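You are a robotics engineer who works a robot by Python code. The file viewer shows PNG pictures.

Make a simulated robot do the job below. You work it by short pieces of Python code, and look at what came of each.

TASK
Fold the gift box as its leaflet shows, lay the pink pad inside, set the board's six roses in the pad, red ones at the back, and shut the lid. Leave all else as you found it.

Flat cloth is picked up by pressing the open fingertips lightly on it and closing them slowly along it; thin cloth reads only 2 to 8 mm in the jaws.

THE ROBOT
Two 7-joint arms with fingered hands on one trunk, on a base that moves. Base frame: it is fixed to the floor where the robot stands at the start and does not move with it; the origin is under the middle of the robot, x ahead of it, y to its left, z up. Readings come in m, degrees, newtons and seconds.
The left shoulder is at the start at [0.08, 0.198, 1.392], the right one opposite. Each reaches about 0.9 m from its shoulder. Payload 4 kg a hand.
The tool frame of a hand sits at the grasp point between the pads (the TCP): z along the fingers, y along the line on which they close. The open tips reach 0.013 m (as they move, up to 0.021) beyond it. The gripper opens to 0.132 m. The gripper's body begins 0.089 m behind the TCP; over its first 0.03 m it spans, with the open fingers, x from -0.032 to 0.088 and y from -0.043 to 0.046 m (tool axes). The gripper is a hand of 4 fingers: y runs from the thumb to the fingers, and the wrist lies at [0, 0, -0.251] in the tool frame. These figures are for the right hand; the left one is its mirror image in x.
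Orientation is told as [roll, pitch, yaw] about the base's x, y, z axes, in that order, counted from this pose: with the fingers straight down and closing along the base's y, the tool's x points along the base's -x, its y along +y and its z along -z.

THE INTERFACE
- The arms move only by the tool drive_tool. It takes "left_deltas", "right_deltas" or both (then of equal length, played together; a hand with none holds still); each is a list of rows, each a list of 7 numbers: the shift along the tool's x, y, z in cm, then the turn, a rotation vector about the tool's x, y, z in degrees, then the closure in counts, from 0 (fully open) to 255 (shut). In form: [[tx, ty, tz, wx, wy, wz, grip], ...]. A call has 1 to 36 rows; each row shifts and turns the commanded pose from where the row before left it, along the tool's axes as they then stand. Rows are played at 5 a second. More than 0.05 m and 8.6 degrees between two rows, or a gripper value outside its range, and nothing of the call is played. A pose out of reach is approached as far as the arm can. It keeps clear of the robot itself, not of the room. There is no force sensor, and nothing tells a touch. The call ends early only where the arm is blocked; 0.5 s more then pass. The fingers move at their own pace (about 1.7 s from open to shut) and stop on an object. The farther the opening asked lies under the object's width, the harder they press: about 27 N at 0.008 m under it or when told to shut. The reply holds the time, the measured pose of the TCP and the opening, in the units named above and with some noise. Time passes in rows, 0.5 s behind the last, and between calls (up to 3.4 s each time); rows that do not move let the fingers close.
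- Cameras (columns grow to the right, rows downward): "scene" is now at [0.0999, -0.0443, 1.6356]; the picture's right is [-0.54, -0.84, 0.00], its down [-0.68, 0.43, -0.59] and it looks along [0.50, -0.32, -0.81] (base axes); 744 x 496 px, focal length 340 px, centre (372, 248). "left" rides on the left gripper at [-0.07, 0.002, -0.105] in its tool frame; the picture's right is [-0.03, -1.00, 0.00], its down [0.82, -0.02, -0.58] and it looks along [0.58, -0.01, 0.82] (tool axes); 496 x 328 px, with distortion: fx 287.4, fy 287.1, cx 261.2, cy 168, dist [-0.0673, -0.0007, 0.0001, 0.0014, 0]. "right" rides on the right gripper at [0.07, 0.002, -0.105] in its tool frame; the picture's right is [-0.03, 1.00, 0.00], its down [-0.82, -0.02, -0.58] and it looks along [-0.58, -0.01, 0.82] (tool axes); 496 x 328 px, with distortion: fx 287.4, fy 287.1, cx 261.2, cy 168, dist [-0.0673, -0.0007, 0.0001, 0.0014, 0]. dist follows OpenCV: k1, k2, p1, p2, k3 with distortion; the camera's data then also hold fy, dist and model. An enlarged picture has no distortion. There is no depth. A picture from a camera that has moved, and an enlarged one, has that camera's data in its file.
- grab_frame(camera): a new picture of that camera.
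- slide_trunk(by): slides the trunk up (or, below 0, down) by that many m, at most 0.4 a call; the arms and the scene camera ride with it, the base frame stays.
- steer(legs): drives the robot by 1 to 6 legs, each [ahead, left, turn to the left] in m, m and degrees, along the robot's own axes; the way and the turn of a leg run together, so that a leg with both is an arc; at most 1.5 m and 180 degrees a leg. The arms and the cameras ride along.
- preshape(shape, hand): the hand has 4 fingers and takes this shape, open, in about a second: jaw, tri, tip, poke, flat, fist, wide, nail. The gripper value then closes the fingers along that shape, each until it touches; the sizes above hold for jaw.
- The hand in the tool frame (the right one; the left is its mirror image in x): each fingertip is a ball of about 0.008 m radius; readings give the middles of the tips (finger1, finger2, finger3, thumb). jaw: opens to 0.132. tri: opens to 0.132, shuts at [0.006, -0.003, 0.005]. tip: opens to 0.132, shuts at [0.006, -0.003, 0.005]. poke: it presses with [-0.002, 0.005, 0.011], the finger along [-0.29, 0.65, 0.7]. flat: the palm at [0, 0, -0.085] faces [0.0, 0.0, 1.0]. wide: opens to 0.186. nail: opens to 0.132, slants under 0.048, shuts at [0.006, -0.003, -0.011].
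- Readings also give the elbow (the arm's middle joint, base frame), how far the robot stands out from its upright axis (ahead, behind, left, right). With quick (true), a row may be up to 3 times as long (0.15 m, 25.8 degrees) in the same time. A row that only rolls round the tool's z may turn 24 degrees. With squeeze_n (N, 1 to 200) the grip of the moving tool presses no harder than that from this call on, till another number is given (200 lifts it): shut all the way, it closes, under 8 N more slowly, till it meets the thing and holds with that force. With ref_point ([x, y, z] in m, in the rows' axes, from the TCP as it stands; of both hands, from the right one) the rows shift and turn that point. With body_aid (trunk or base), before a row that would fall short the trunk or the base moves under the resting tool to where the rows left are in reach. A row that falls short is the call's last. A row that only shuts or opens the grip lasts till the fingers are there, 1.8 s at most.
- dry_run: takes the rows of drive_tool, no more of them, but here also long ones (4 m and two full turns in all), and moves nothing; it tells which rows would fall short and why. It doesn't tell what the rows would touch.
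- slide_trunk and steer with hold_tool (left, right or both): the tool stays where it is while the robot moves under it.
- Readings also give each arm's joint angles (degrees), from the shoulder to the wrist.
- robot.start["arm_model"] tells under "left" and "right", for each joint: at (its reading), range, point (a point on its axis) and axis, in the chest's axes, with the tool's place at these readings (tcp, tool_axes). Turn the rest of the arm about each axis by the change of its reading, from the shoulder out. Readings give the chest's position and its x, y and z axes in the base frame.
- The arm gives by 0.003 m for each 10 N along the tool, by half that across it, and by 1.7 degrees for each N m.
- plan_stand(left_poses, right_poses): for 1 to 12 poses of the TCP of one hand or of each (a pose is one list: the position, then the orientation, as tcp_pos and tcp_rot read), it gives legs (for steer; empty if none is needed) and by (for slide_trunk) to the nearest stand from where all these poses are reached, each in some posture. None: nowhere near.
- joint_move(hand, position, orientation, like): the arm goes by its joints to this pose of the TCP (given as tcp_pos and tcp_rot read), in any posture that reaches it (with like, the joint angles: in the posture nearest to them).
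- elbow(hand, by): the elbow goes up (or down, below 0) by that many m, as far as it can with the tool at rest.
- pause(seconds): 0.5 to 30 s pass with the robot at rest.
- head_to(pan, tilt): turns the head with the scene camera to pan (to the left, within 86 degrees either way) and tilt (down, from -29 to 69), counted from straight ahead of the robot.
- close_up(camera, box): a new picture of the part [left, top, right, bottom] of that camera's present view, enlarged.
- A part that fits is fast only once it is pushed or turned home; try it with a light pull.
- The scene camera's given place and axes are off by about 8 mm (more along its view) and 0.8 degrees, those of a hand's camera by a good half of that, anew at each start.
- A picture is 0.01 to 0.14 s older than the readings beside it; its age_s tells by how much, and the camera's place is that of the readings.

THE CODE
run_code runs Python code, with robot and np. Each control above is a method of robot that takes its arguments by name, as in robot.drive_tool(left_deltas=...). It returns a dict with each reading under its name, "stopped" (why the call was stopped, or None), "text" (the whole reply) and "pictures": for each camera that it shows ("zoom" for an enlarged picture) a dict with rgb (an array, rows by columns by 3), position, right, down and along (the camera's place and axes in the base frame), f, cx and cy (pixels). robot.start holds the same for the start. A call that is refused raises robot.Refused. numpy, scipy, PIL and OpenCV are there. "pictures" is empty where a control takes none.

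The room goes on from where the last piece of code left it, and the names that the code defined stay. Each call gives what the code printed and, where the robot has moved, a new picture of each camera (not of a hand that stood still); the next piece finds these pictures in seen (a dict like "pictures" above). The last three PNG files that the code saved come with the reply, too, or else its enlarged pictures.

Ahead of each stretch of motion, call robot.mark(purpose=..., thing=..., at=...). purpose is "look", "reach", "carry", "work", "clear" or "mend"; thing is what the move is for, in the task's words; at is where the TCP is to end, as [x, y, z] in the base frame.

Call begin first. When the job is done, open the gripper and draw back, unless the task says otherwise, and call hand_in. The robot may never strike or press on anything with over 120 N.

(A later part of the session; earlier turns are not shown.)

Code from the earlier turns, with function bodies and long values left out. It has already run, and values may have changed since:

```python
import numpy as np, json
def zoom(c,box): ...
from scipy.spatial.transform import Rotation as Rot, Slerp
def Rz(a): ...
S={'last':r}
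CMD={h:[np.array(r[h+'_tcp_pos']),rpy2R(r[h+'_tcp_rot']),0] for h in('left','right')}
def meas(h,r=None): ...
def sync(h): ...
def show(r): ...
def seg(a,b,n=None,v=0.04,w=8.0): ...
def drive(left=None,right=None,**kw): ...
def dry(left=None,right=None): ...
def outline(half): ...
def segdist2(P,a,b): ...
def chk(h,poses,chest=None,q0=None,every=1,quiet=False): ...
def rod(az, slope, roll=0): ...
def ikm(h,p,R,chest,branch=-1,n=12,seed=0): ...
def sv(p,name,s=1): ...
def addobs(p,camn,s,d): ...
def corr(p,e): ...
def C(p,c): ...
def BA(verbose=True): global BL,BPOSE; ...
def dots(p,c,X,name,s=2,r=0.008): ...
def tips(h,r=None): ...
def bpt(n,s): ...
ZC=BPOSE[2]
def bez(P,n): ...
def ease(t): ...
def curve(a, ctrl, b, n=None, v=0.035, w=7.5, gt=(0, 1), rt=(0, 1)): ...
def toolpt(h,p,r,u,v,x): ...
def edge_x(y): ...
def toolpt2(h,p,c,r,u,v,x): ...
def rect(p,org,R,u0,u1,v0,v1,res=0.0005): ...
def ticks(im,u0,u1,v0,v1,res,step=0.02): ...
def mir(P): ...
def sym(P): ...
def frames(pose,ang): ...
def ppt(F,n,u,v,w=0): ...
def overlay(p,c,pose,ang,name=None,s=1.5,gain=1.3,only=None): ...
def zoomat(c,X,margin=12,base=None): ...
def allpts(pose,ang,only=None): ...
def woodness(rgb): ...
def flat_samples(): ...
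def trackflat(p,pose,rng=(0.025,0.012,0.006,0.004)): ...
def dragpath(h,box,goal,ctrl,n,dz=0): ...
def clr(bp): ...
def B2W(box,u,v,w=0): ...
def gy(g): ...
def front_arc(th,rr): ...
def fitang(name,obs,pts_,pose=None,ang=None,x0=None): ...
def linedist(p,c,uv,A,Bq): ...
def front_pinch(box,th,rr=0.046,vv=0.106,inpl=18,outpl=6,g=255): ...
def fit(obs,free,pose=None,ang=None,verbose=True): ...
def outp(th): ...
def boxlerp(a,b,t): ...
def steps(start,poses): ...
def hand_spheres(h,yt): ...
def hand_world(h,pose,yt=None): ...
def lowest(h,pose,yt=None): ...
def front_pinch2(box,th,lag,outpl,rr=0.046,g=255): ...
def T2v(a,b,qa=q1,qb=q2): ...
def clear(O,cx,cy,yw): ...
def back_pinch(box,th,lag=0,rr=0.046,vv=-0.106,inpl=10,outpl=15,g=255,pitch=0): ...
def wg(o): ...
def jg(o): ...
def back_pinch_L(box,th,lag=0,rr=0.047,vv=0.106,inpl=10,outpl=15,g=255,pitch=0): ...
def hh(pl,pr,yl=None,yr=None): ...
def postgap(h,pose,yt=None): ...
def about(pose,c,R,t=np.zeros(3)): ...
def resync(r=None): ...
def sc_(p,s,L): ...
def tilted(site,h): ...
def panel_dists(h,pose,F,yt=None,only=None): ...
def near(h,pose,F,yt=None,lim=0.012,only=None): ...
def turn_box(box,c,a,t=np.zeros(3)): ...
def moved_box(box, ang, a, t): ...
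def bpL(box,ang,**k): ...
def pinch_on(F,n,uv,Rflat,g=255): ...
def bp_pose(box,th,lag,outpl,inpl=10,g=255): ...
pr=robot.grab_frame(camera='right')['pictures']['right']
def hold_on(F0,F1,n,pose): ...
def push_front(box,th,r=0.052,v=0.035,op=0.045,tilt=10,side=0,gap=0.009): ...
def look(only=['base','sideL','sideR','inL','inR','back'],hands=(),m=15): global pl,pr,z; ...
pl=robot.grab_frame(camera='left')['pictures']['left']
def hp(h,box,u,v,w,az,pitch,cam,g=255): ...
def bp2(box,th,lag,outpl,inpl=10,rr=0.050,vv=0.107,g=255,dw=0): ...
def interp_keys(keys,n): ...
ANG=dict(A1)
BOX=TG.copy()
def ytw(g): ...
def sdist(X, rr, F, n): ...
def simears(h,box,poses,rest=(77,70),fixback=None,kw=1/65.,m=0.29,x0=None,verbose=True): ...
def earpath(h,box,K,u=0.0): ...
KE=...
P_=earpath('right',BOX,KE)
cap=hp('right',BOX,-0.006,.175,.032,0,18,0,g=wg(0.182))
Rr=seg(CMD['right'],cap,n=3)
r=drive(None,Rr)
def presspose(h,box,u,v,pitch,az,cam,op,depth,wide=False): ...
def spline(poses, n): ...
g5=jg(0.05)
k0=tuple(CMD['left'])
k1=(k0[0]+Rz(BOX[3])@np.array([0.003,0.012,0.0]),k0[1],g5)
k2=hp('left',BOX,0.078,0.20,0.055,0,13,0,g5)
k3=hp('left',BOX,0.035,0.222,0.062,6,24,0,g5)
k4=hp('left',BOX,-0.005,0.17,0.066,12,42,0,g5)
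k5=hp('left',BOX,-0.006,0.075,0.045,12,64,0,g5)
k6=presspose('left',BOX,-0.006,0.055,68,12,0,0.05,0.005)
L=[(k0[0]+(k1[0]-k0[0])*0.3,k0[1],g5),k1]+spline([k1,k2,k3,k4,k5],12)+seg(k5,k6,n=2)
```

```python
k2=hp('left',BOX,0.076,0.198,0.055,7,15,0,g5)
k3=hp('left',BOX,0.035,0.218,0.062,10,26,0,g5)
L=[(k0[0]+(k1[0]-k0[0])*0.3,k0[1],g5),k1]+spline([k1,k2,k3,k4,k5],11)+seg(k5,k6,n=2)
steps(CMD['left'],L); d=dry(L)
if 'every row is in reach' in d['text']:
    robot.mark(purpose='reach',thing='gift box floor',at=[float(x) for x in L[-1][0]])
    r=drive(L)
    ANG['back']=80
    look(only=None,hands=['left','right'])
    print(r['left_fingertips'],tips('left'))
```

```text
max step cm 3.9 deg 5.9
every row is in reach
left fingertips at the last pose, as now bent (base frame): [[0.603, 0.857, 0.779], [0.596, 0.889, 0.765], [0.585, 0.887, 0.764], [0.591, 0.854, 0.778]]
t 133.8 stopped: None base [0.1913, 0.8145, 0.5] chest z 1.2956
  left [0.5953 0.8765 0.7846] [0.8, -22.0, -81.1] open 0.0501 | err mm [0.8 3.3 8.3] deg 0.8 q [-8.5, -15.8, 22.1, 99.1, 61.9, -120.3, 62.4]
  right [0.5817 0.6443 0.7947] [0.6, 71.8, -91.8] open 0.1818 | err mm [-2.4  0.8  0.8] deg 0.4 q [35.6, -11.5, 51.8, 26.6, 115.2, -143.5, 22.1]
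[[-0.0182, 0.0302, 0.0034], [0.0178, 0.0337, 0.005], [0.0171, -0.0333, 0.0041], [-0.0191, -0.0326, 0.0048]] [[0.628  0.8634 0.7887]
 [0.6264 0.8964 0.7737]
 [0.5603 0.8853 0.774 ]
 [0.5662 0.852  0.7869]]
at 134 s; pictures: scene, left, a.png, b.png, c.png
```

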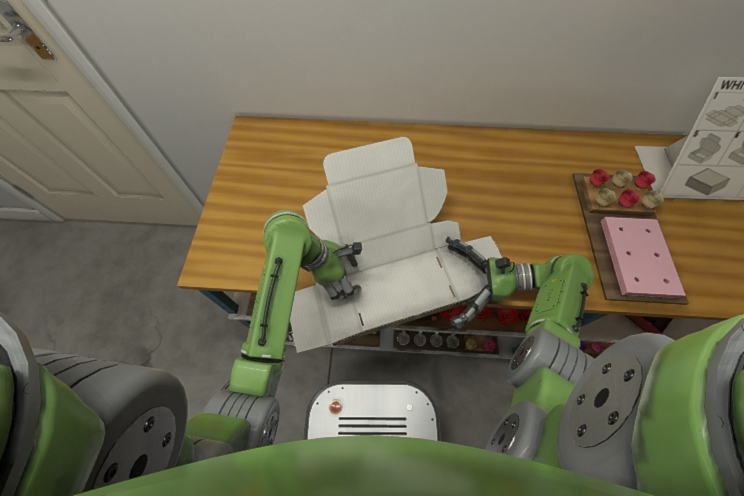

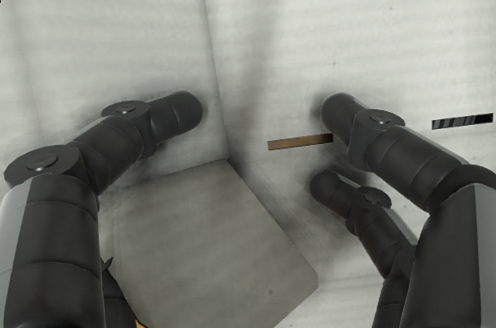

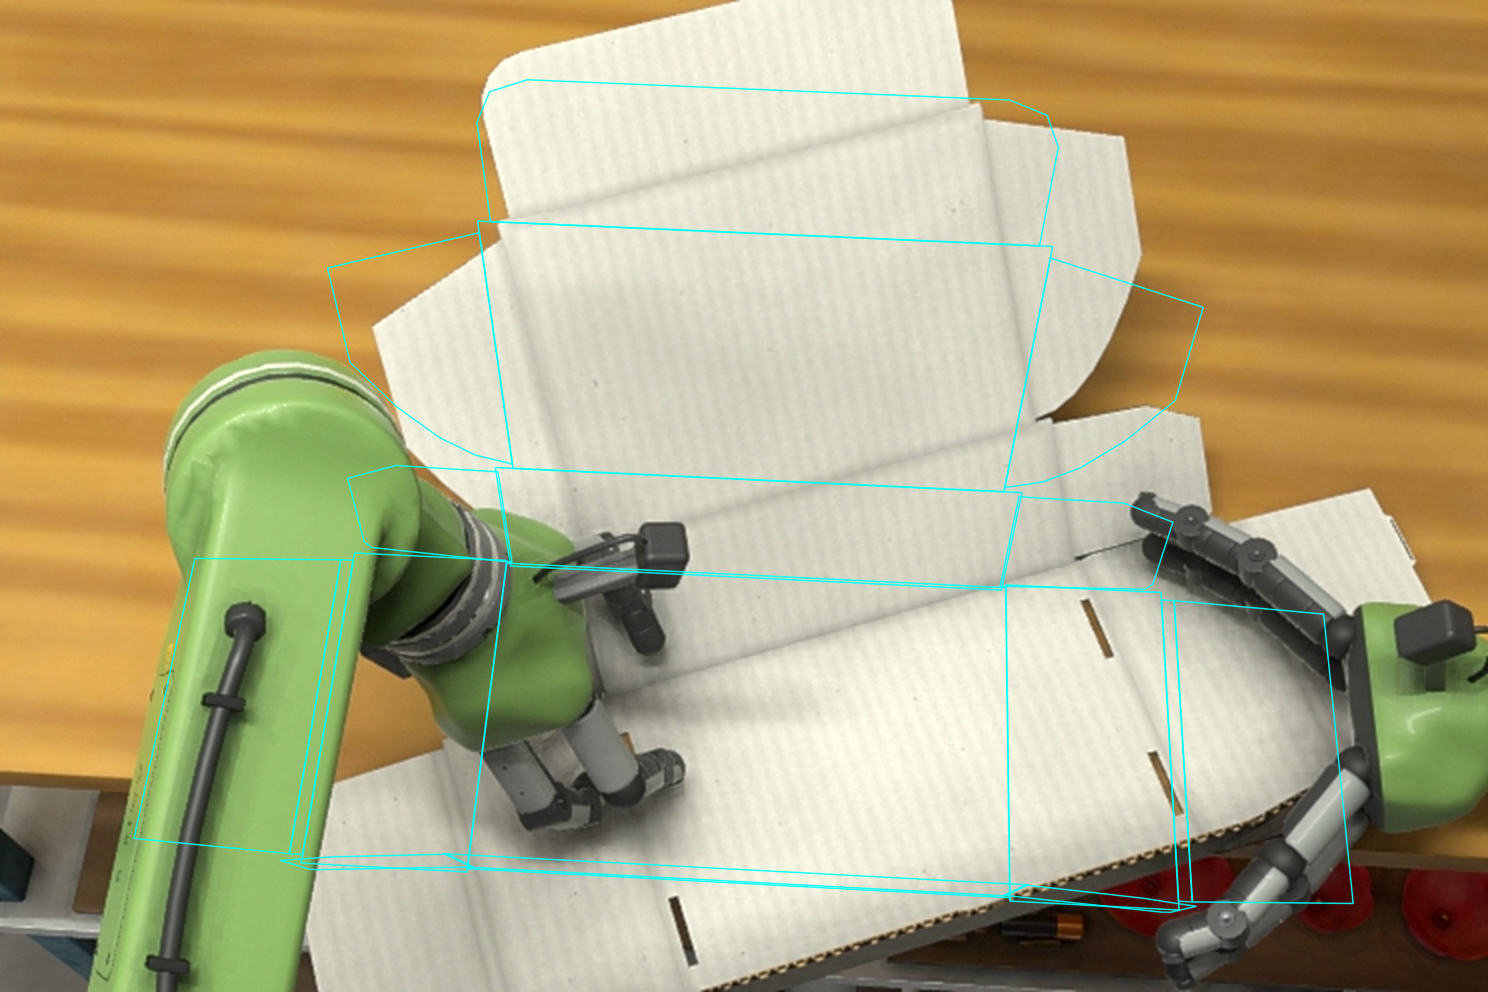

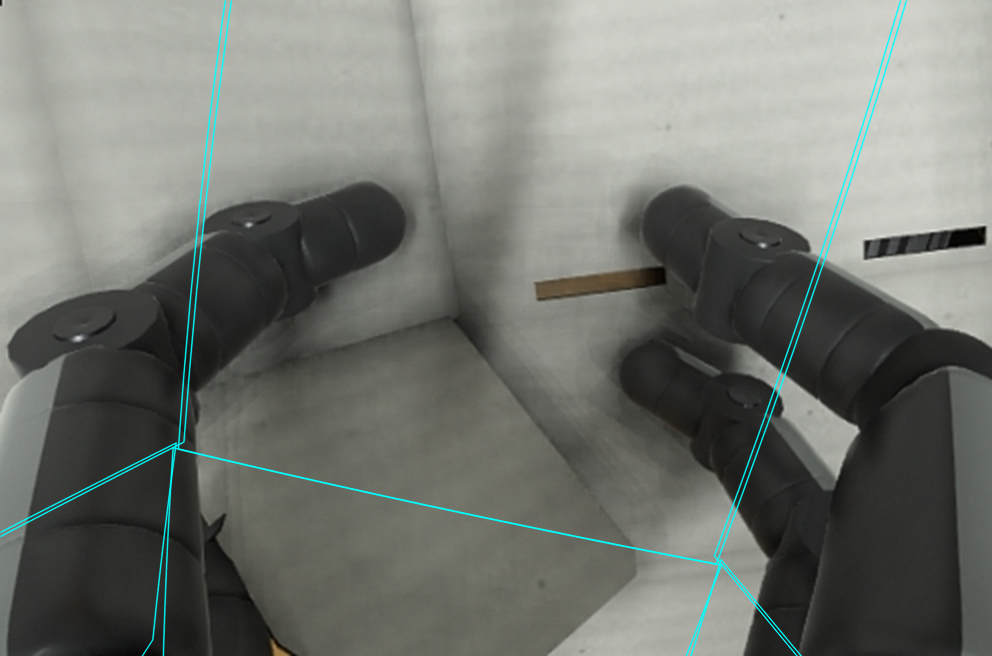

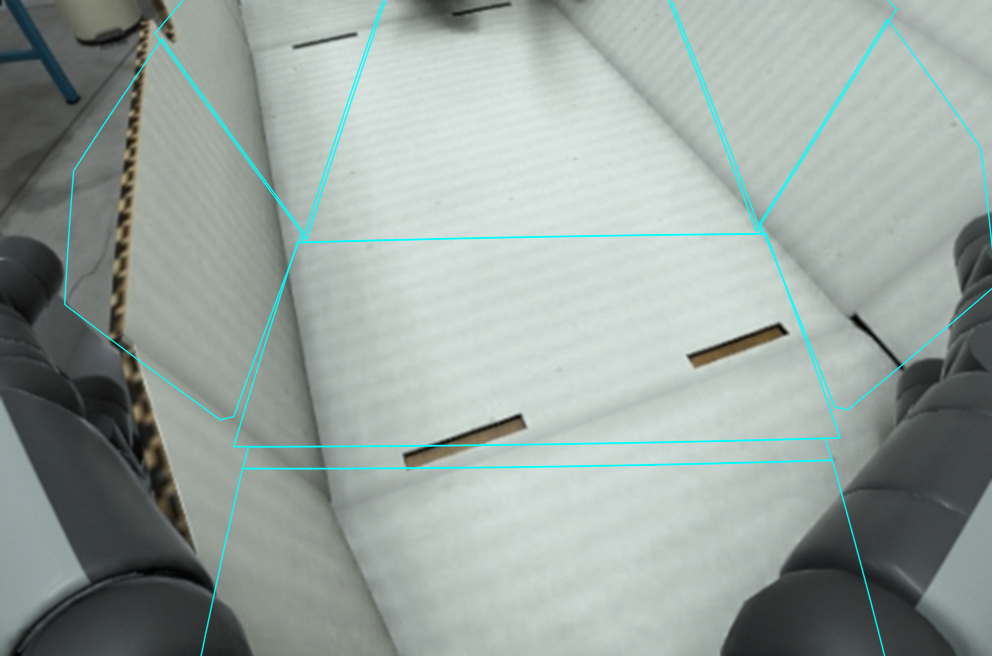

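```python
P=robot.grab_frame(camera='scene')['pictures']['scene']
z=zoom('scene',[250,125,580,365]); sv(z,'a.png',2)
print(z['rgb'].shape)
```

```text
(496, 744, 3)
at 134 s; pictures: a.png
```

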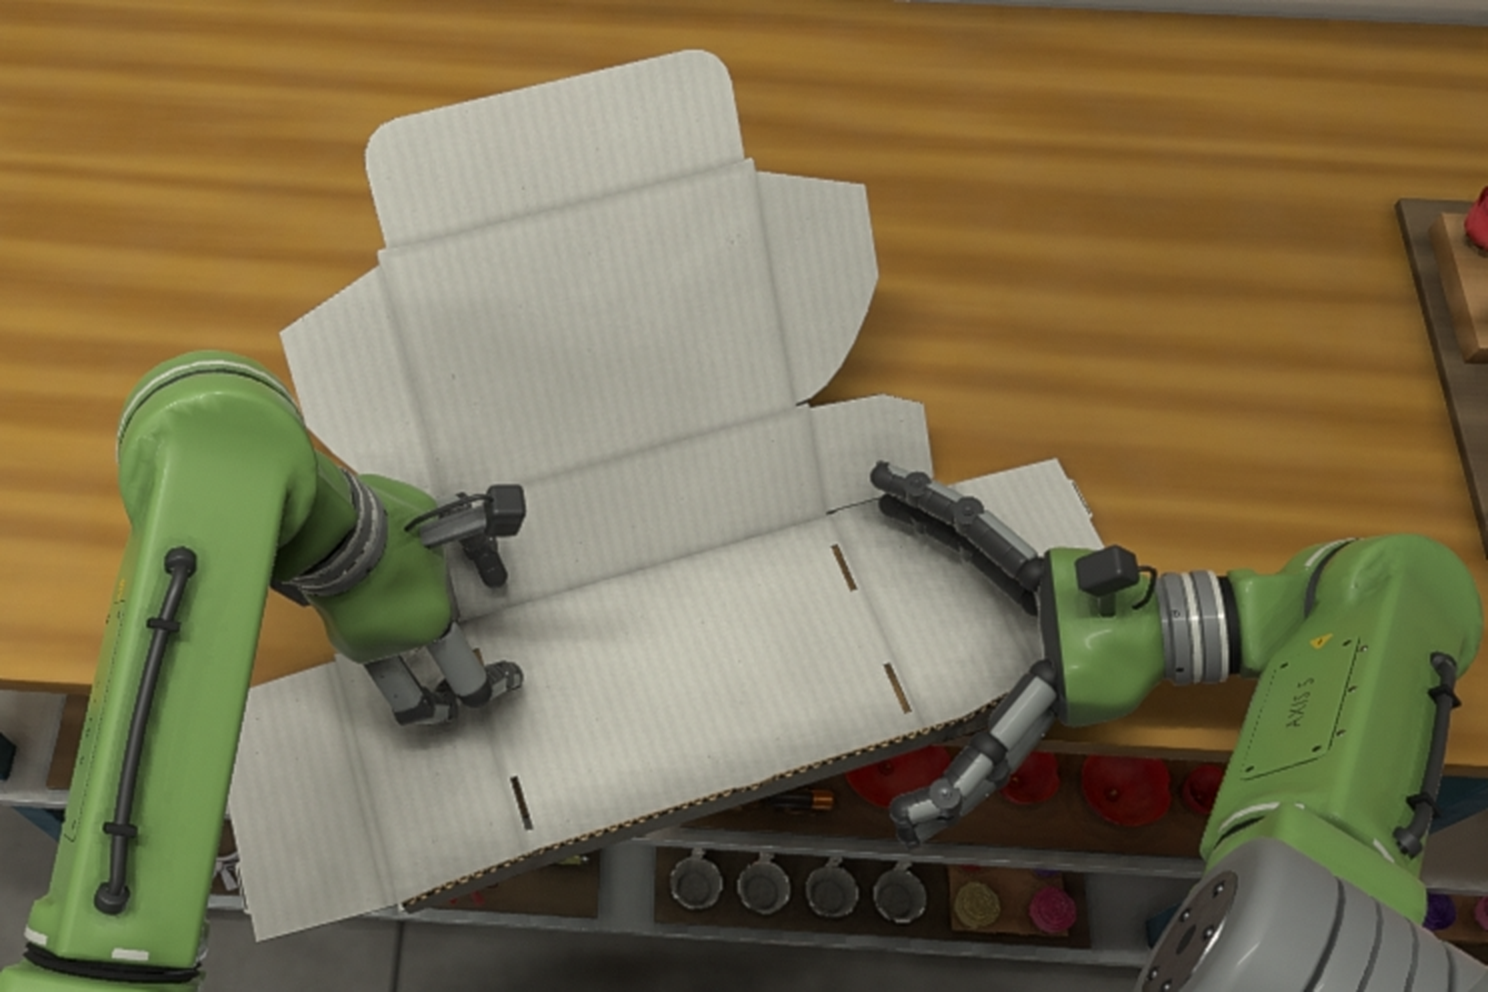

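```python
obs=sc_(z,2,[((257,941),'inL',(-0.0703,0.2705)),((1057,459),'inR',(0.0703,-0.2705)),((522,802),'base',(-0.0405,0.114)),((844,567),'base',(0.0405,-0.114)),((898,687),'base',(-0.0405,-0.114)),
 ((279,333),'wingL',(0.2695,0.173)),((864,185),'wingR',(0.2695,-0.173)),((752,158),'lid',(0.298,-0.11)),((378,251),'lid',(0.298,0.11)),
 ((923,404),'earBR',(0.131,-0.189)),((884,395),'earBR',(0.144,-0.1645)),((600,826),'front',(-0.149,0.118),(-0.149,-0.118)),((850,750),'front',(-0.149,0.118),(-0.149,-0.118)),((405,903),'earFL',(-0.131,0.189))])
obs+=[(pl,'left',(455/2,317/2),'back',(0.079,0.117)),(pl,'left',(636/2,575/2),'earBL',(0.083,0.189)),(pl,'left',(550/2,655/2),'earBL',(0.083,0.189),(0.131,0.189)),(pr,'right',(465/2,440/2),'base',(-0.0405,-0.114)),(pr,'right',(737/2,345/2),'base',(0.0405,-0.114)),(pr,'right',(190/2,540/2),'earFR',(-0.144,-0.1645),(-0.147,-0.117))]
B1,A1=fit(obs,['x','y','z','yaw','roll','pitch','back','earBL','earBR','front','earFL','earFR'],[0.59,0.78,ZC,15,0,0],dict(ANG,back=55,earBL=60))
overlay(z,'scene',B1,A1,'a.png',2); overlay(pl,'left',B1,A1,'b.png',2,gain=1.0)
F=frames(B1,A1)
print('left tips box',(tips('left')-B1[:3])@F['base'][0]); print('right tips box',(tips('right')-B1[:3])@F['base'][0])
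print(near('left',meas('left')+(CMD['left'][2],),F)); print(near('right',meas('right')+(CMD['right'][2],),F,yt=0.099,lim=0.02))
```

```text
{'x': np.float64(573.9), 'y': np.float64(748.2), 'z': np.float64(763.3), 'yaw': np.float64(18.1), 'roll': np.float64(0.2), 'pitch': np.float64(0.7), 'back': np.float64(44.9), 'earBL': np.float64(47.8), 'earBR': np.float64(3.8), 'front': np.float64(83.3), 'earFL': np.float64(-3.6), 'earFR': np.float64(11.8)} res mm [ 0.2  1.  -1.4  0.3  0.3  0.8  0.   0.2  0.2  0.1  0.8 -0.6 -0.4 -0.9  0.8  1.  -0.   0.8  0.7  0.  -0.5 -0.9 -0.6  0.6 -0.5 -0.1  1.5 -0.9 -0.1 -0.  -0.5 -1.  -0.6 -1.  -0.4  0. ]
left tips box [[0.0869 0.0928 0.026 ]
 [0.0958 0.1245 0.0111]
 [0.0295 0.1346 0.0104]
 [0.0246 0.1011 0.0234]]
right tips box [[ 0.0651 -0.1399  0.0539]
 [ 0.0627 -0.1514  0.0194]
 [-0.1246 -0.0819  0.0162]
 [-0.121  -0.0725  0.0515]]
{'base': (9, (18, -31, 5)), 'back': (-1, (18, 33, -3)), 'earBL': (-8, (18, 45, -47)), 'sideL': (1, (18, -31, 5))}
{'front': (6, (18, -64, -56)), 'earBR': (12, (-18, 99, -11)), 'earFR': (-4, (-20, 0, -102)), 'sideR': (11, (-18, 99, -11))}
at 134 s; pictures: a.png, b.png
```

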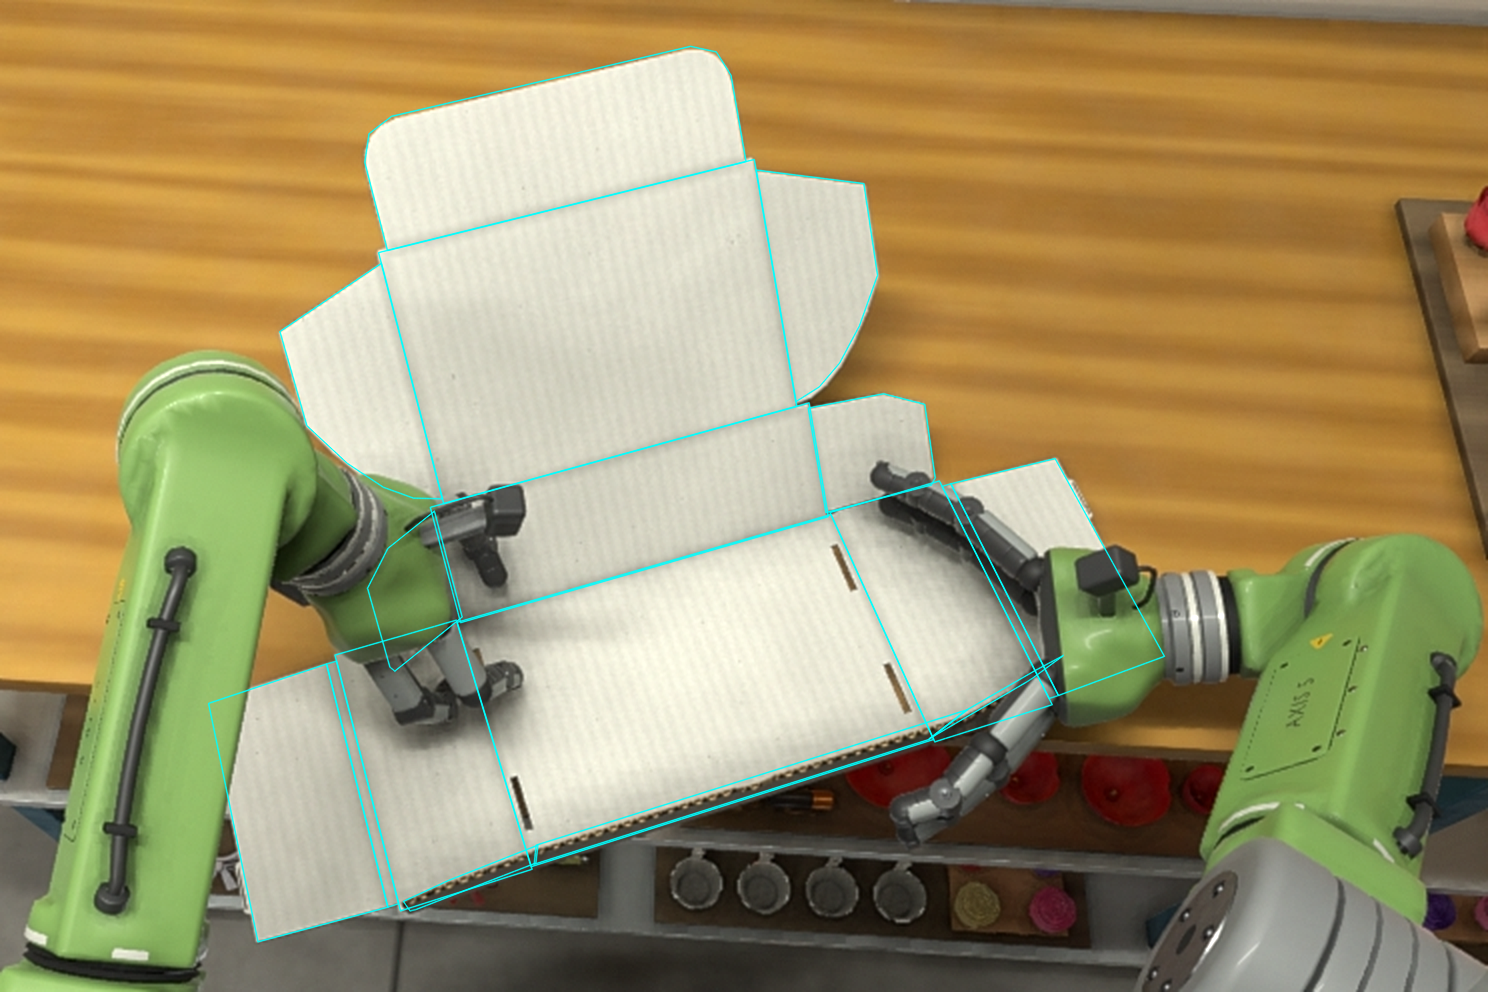

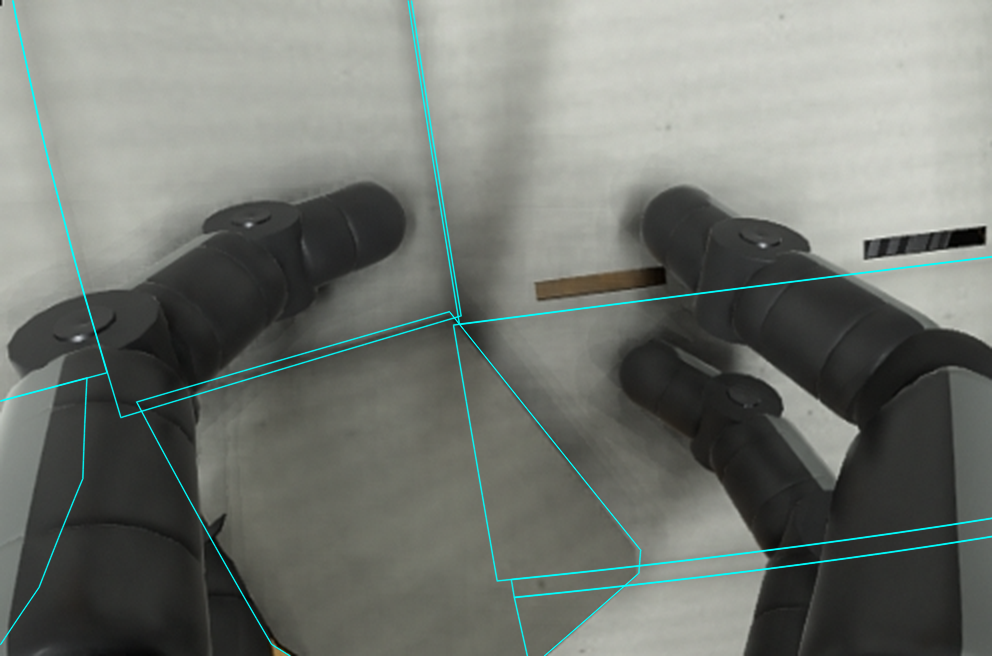

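```python
BOX=B1.copy(); BOX[4:]=0; BOX[2]=ZC; ANG=dict(A1); F=frames(BOX,ANG)
k0=tuple(CMD['right']); Rb=Rz(BOX[3])
k1=(k0[0]+Rb@np.array([-0.006,-0.018,0.03]),k0[1],k0[2])
k2=hp('right',BOX,-0.045,.125,.108,21,30,0,wg(0.16))
k3=hp('right',BOX,-0.005,.06,.105,22,55,0,wg(0.045))
k4=hp('right',BOX,0.005,.028,.05,20,68,0,wg(0.04))
k5=presspose('right',BOX,0.005,0.025,68,20,0,0.04,0.004,wide=True)
Rr=spline([k0,k1,k2,k3,k4],12)+seg(k4,k5,n=2)
steps(CMD['right'],Rr); o=chk('right',Rr,every=3)
for p in Rr:
    print(np.round(Rb.T@(p[0]-BOX[:3]),3),int(p[2]),near('right',p,F,yt=ytw(p[2]),lim=0.012),hh(CMD['left'],p,None,ytw(p[2])))
d=dry(None,Rr)
```

```text
max step cm 2.9 deg 4.7
0 [0.584 0.628 0.816] q [  38  -12   57   23  119 -148   27] e 0.0mm 0.0 post 0.904 dq 5 elbow [0.36 0.55 1.04] wr [0.57 0.39 0.89]
3 [0.57  0.615 0.87 ] q [  38  -31   81   32  116 -153   39] e 0.0mm 0.0 post 0.910 dq 5 elbow [0.32 0.58 1.07] wr [0.56 0.4  1.  ]
6 [0.581 0.652 0.869] q [  26  -40   80   53   97 -139   40] e 0.0mm 0.0 post 0.984 dq 7 elbow [0.29 0.61 1.06] wr [0.57 0.47 1.04]
9 [0.588 0.699 0.86 ] q [  10  -44   78   66   77 -127   45] e 0.0mm 0.0 post 1.078 dq 7 elbow [0.28 0.62 1.06] wr [0.58 0.57 1.07]
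12 [0.587 0.725 0.795] q [  -2  -39   68   66   60 -114   43] e 0.0mm 0.0 post 1.107 dq 3 elbow [0.28 0.62 1.04] wr [0.58 0.63 1.03]
13 [0.586 0.726 0.777] q [  -2  -38   65   65   58 -111   41] e 0.0mm 0.0 post 1.108 dq 3 elbow [0.28 0.62 1.03] wr [0.58 0.63 1.01]
[-0.028 -0.117  0.054] 5 {} 0.2237
[-0.032 -0.123  0.075] 12 {} 0.2217
[-0.04  -0.125  0.098] 24 {} 0.2152
[-0.045 -0.125  0.108] 37 {} 0.2096
[-0.042 -0.12   0.108] 67 {} 0.1954
[-0.033 -0.109  0.108] 97 {} 0.179
[-0.023 -0.094  0.107] 126 {'front': (12, (-18, -55, 5))} 0.1598
[-0.013 -0.078  0.106] 156 {} 0.1398
[-0.006 -0.063  0.105] 186 {} 0.1218
[-0.002 -0.051  0.098] 195 {} 0.1101
[ 0.002 -0.039  0.077] 197 {} 0.0964
[ 0.005 -0.028  0.05 ] 200 {} 0.0646
[ 0.005 -0.026  0.033] 200 {} 0.0587
[ 0.005 -0.025  0.015] 200 {'base': (-4, (-18, -28, 4))} 0.0557
every row is in reach
right fingertips at the last pose, as now bent (base frame): [[0.686, 0.735, 0.794], [0.686, 0.702, 0.781], [0.486, 0.709, 0.781], [0.488, 0.742, 0.795]]
at 134 s; pictures: scene
```

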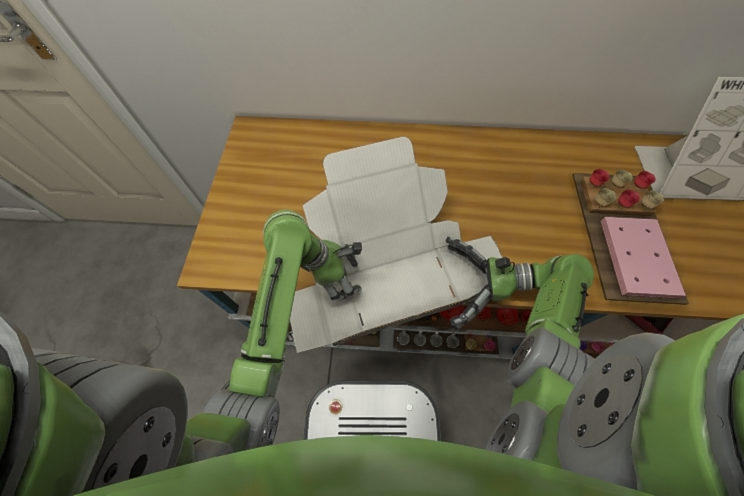

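```python
k1=hp('right',BOX,-0.030,.118,.056,21,26,0,wg(0.182))
k2=hp('right',BOX,-0.038,.108,.102,21,46,0,wg(0.165))
k3=hp('right',BOX,-0.005,.055,.105,22,62,0,wg(0.04))
k35=hp('right',BOX,0.003,.035,.085,21,66,0,wg(0.04))
Rr=spline([k0,k1,k2,k3,k35],11)
steps(CMD['right'],Rr); o=chk('right',Rr,every=2)
for p in Rr: print(np.round(Rb.T@(p[0]-BOX[:3]),3),int(p[2]),near('right',p,F,yt=ytw(p[2]),lim=0.012))
robot.mark(purpose='mend',thing='gift box floor',at=[float(x) for x in k5[0]])
r=drive(None,Rr)
look(only=None,hands=['right'])
```

```text
max step cm 2.6 deg 4.5
0 [0.583 0.631 0.808] q [  37  -15   58   29  113 -145   26] e 0.0mm 0.0 post 0.913 dq 6 elbow [0.35 0.56 1.03] wr [0.57 0.4  0.9 ]
2 [0.579 0.627 0.834] q [  35  -26   69   39  109 -145   32] e 0.0mm 0.0 post 0.926 dq 6 elbow [0.32 0.58 1.05] wr [0.57 0.41 0.97]
4 [0.573 0.631 0.857] q [  32  -36   77   49  103 -145   38] e 0.0mm 0.0 post 0.950 dq 5 elbow [0.3  0.6  1.06] wr [0.56 0.44 1.02]
6 [0.573 0.64  0.865] q [  26  -42   79   59   94 -141   41] e 0.0mm 0.0 post 0.987 dq 5 elbow [0.29 0.61 1.06] wr [0.56 0.48 1.06]
8 [0.584 0.679 0.867] q [  14  -44   78   67   81 -132   47] e 0.0mm 0.0 post 1.059 dq 7 elbow [0.28 0.62 1.06] wr [0.58 0.55 1.08]
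10 [0.588 0.716 0.847] q [   1  -42   74   70   68 -125   50] e 0.0mm 0.0 post 1.104 dq 6 elbow [0.28 0.62 1.05] wr [0.58 0.61 1.08]
[-0.028 -0.114  0.046] 5 {'earFR': (10, (-20, 0, -102))}
[-0.03  -0.118  0.059] 6 {}
[-0.033 -0.117  0.072] 11 {}
[-0.035 -0.114  0.085] 17 {}
[-0.037 -0.112  0.095] 22 {}
[-0.038 -0.109  0.102] 27 {}
[-0.034 -0.102  0.103] 66 {}
[-0.024 -0.087  0.104] 114 {'front': (9, (-18, -59, 5))}
[-0.012 -0.069  0.105] 162 {}
[-0.003 -0.051  0.104] 200 {}
[ 0.003 -0.035  0.085] 200 {}
t 136.0 stopped: stopped in row 8 (right hand): the arm was blocked (arm near the robot's body); the commanded pose is now the measured one base [0.1914, 0.8142, 0.5] chest z 1.29
  left [0.5984 0.8746 0.7862] [0.5, -21.5, -81.5] open 0.0511 | err mm [3.9 1.4 9.9] deg 1.0 q [-8.8, -15.9, 23.6, 99.1, 63.3, -123.0, 64.3]
  right [0.5718 0.6343 0.8629] [0.3, 44.5, -93.1] open 0.1336 | err mm [-15.8 -81.6  16. ] deg 20.5 q [29.2, -42.2, 81.3, 54.9, 98.6, -142.8, 40.0]
time: 136.0
left_tcp_pos: [0.5984, 0.8746, 0.7862]
left_tcp_rot: [0.5, -21.5, -81.5]
left_opening: 0.0511
left_shape: jaw
left_fingertips: [[-0.0172, 0.0373, 0.0059], [0.0176, 0.033, 0.0046], [0.018, -0.0362, 0.0071], [-0.0191, -0.0326, 0.0048]]
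left_joint angles: [-8.8, -15.9, 23.6, 99.1, 63.3, -123.0, 64.3]
left_elbow: [0.2815, 1.0091, 0.9667]
right_tcp_pos: [0.5718, 0.6343, 0.8629]
right_tcp_rot: [0.3, 44.5, -93.1]
right_opening: 0.1336
right_shape: wide
right_fingertips: [[0.0173, 0.069, 0.0051], [-0.0182, 0.0701, 0.0054], [-0.0179, -0.0732, 0.0041], [0.0198, -0.0734, 0.0053]]
right_joint angles: [29.2, -42.2, 81.3, 54.9, 98.6, -142.8, 40.0]
right_elbow: [0.2895, 0.6065, 1.0593]
right joints allow a turn about the tool's z of: [10.0, -230.0]
trunk travel left (down, up): [-0.704, 0.136]
robot x, y, heading: [0.1914, 0.8142, 0.5]
stands out: [0.476, 0.275, 0.275, 0.415]
chest position: [0.1932, 0.8132, 1.29]
chest axes: [[1.0, 0.0068, -0.0013], [-0.0068, 1.0, 0.0009], [0.0013, -0.0008, 1.0]]
head pan, tilt: [0.0, 61.9]
stopped in row 8 (right hand): the arm was blocked (arm near the robot's body); the commanded pose is now the measured one
at 137 s; pictures: scene, right, a.png, c.png
```

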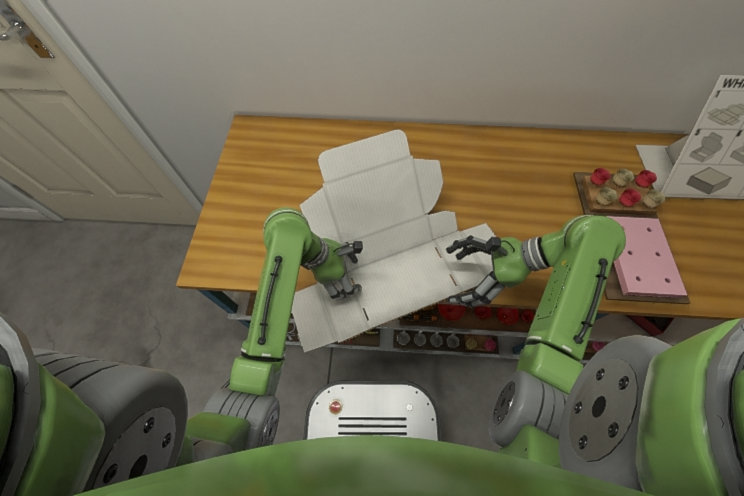

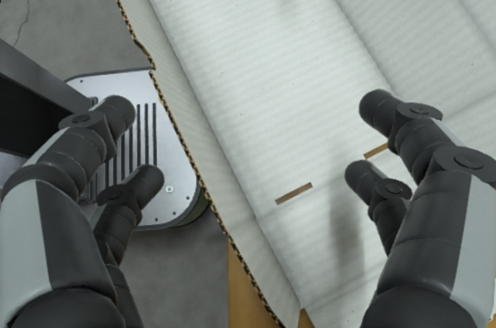

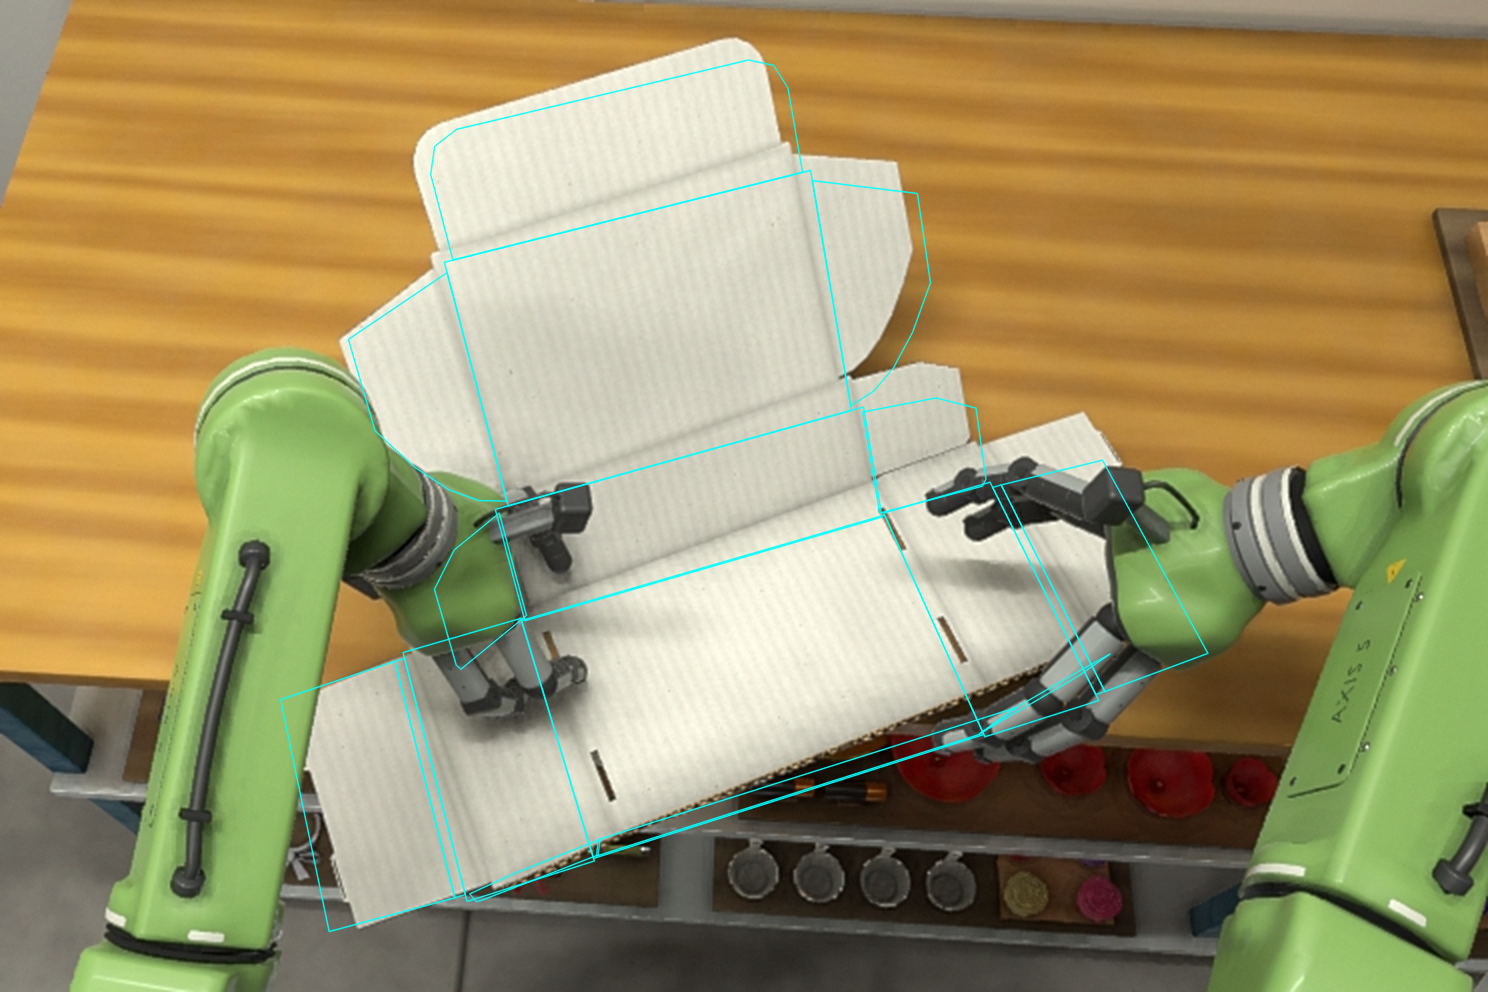

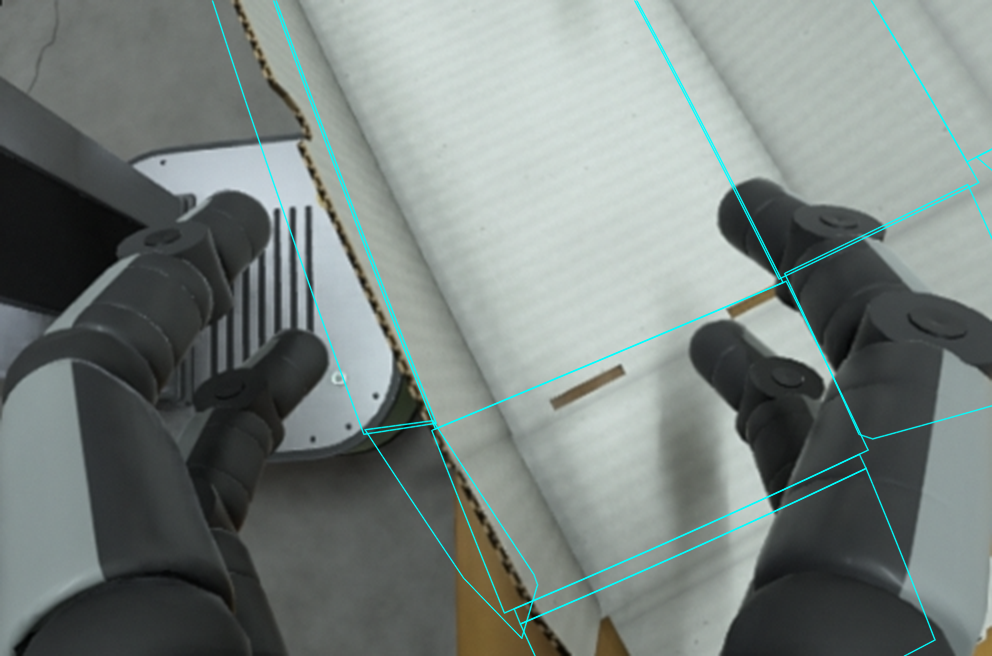

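```python
robot.mark(purpose='mend',thing='gift box floor',at=[0.5718,0.6343,0.8629])
r=robot.elbow(hand='right',by=-0.07)
S['last']=r; sync('left'); sync('right'); CMD['right'][2]=wg(r['right_opening']); show(r); print(r['right_elbow'])
z=zoom('scene',[250,115,580,365]); sv(z,'a.png',2)
pl=robot.grab_frame(camera='left')['pictures']['left']; sv(pl,'b.png',2)
pr=robot.grab_frame(camera='right')['pictures']['right']; sv(pr,'c.png',2)
```

```text
t 137.9 stopped: None base [0.1913, 0.8144, 0.5] chest z 1.2909
  left [0.5968 0.8755 0.7857] [0.7, -21.6, -81.2] open 0.0497 | err mm [0. 0. 0.] deg 0.0 q [-8.8, -16.8, 24.7, 98.4, 62.5, -121.8, 63.7]
  right [0.5702 0.6352 0.8649] [0.3, 44.5, -93.0] open 0.1018 | err mm [0. 0. 0.] deg 0.0 q [29.1, -40.7, 78.1, 57.9, 100.5, -144.8, 42.4]
[0.2884, 0.6079, 1.0531]
at 138 s; pictures: scene, a.png, b.png, c.png
```

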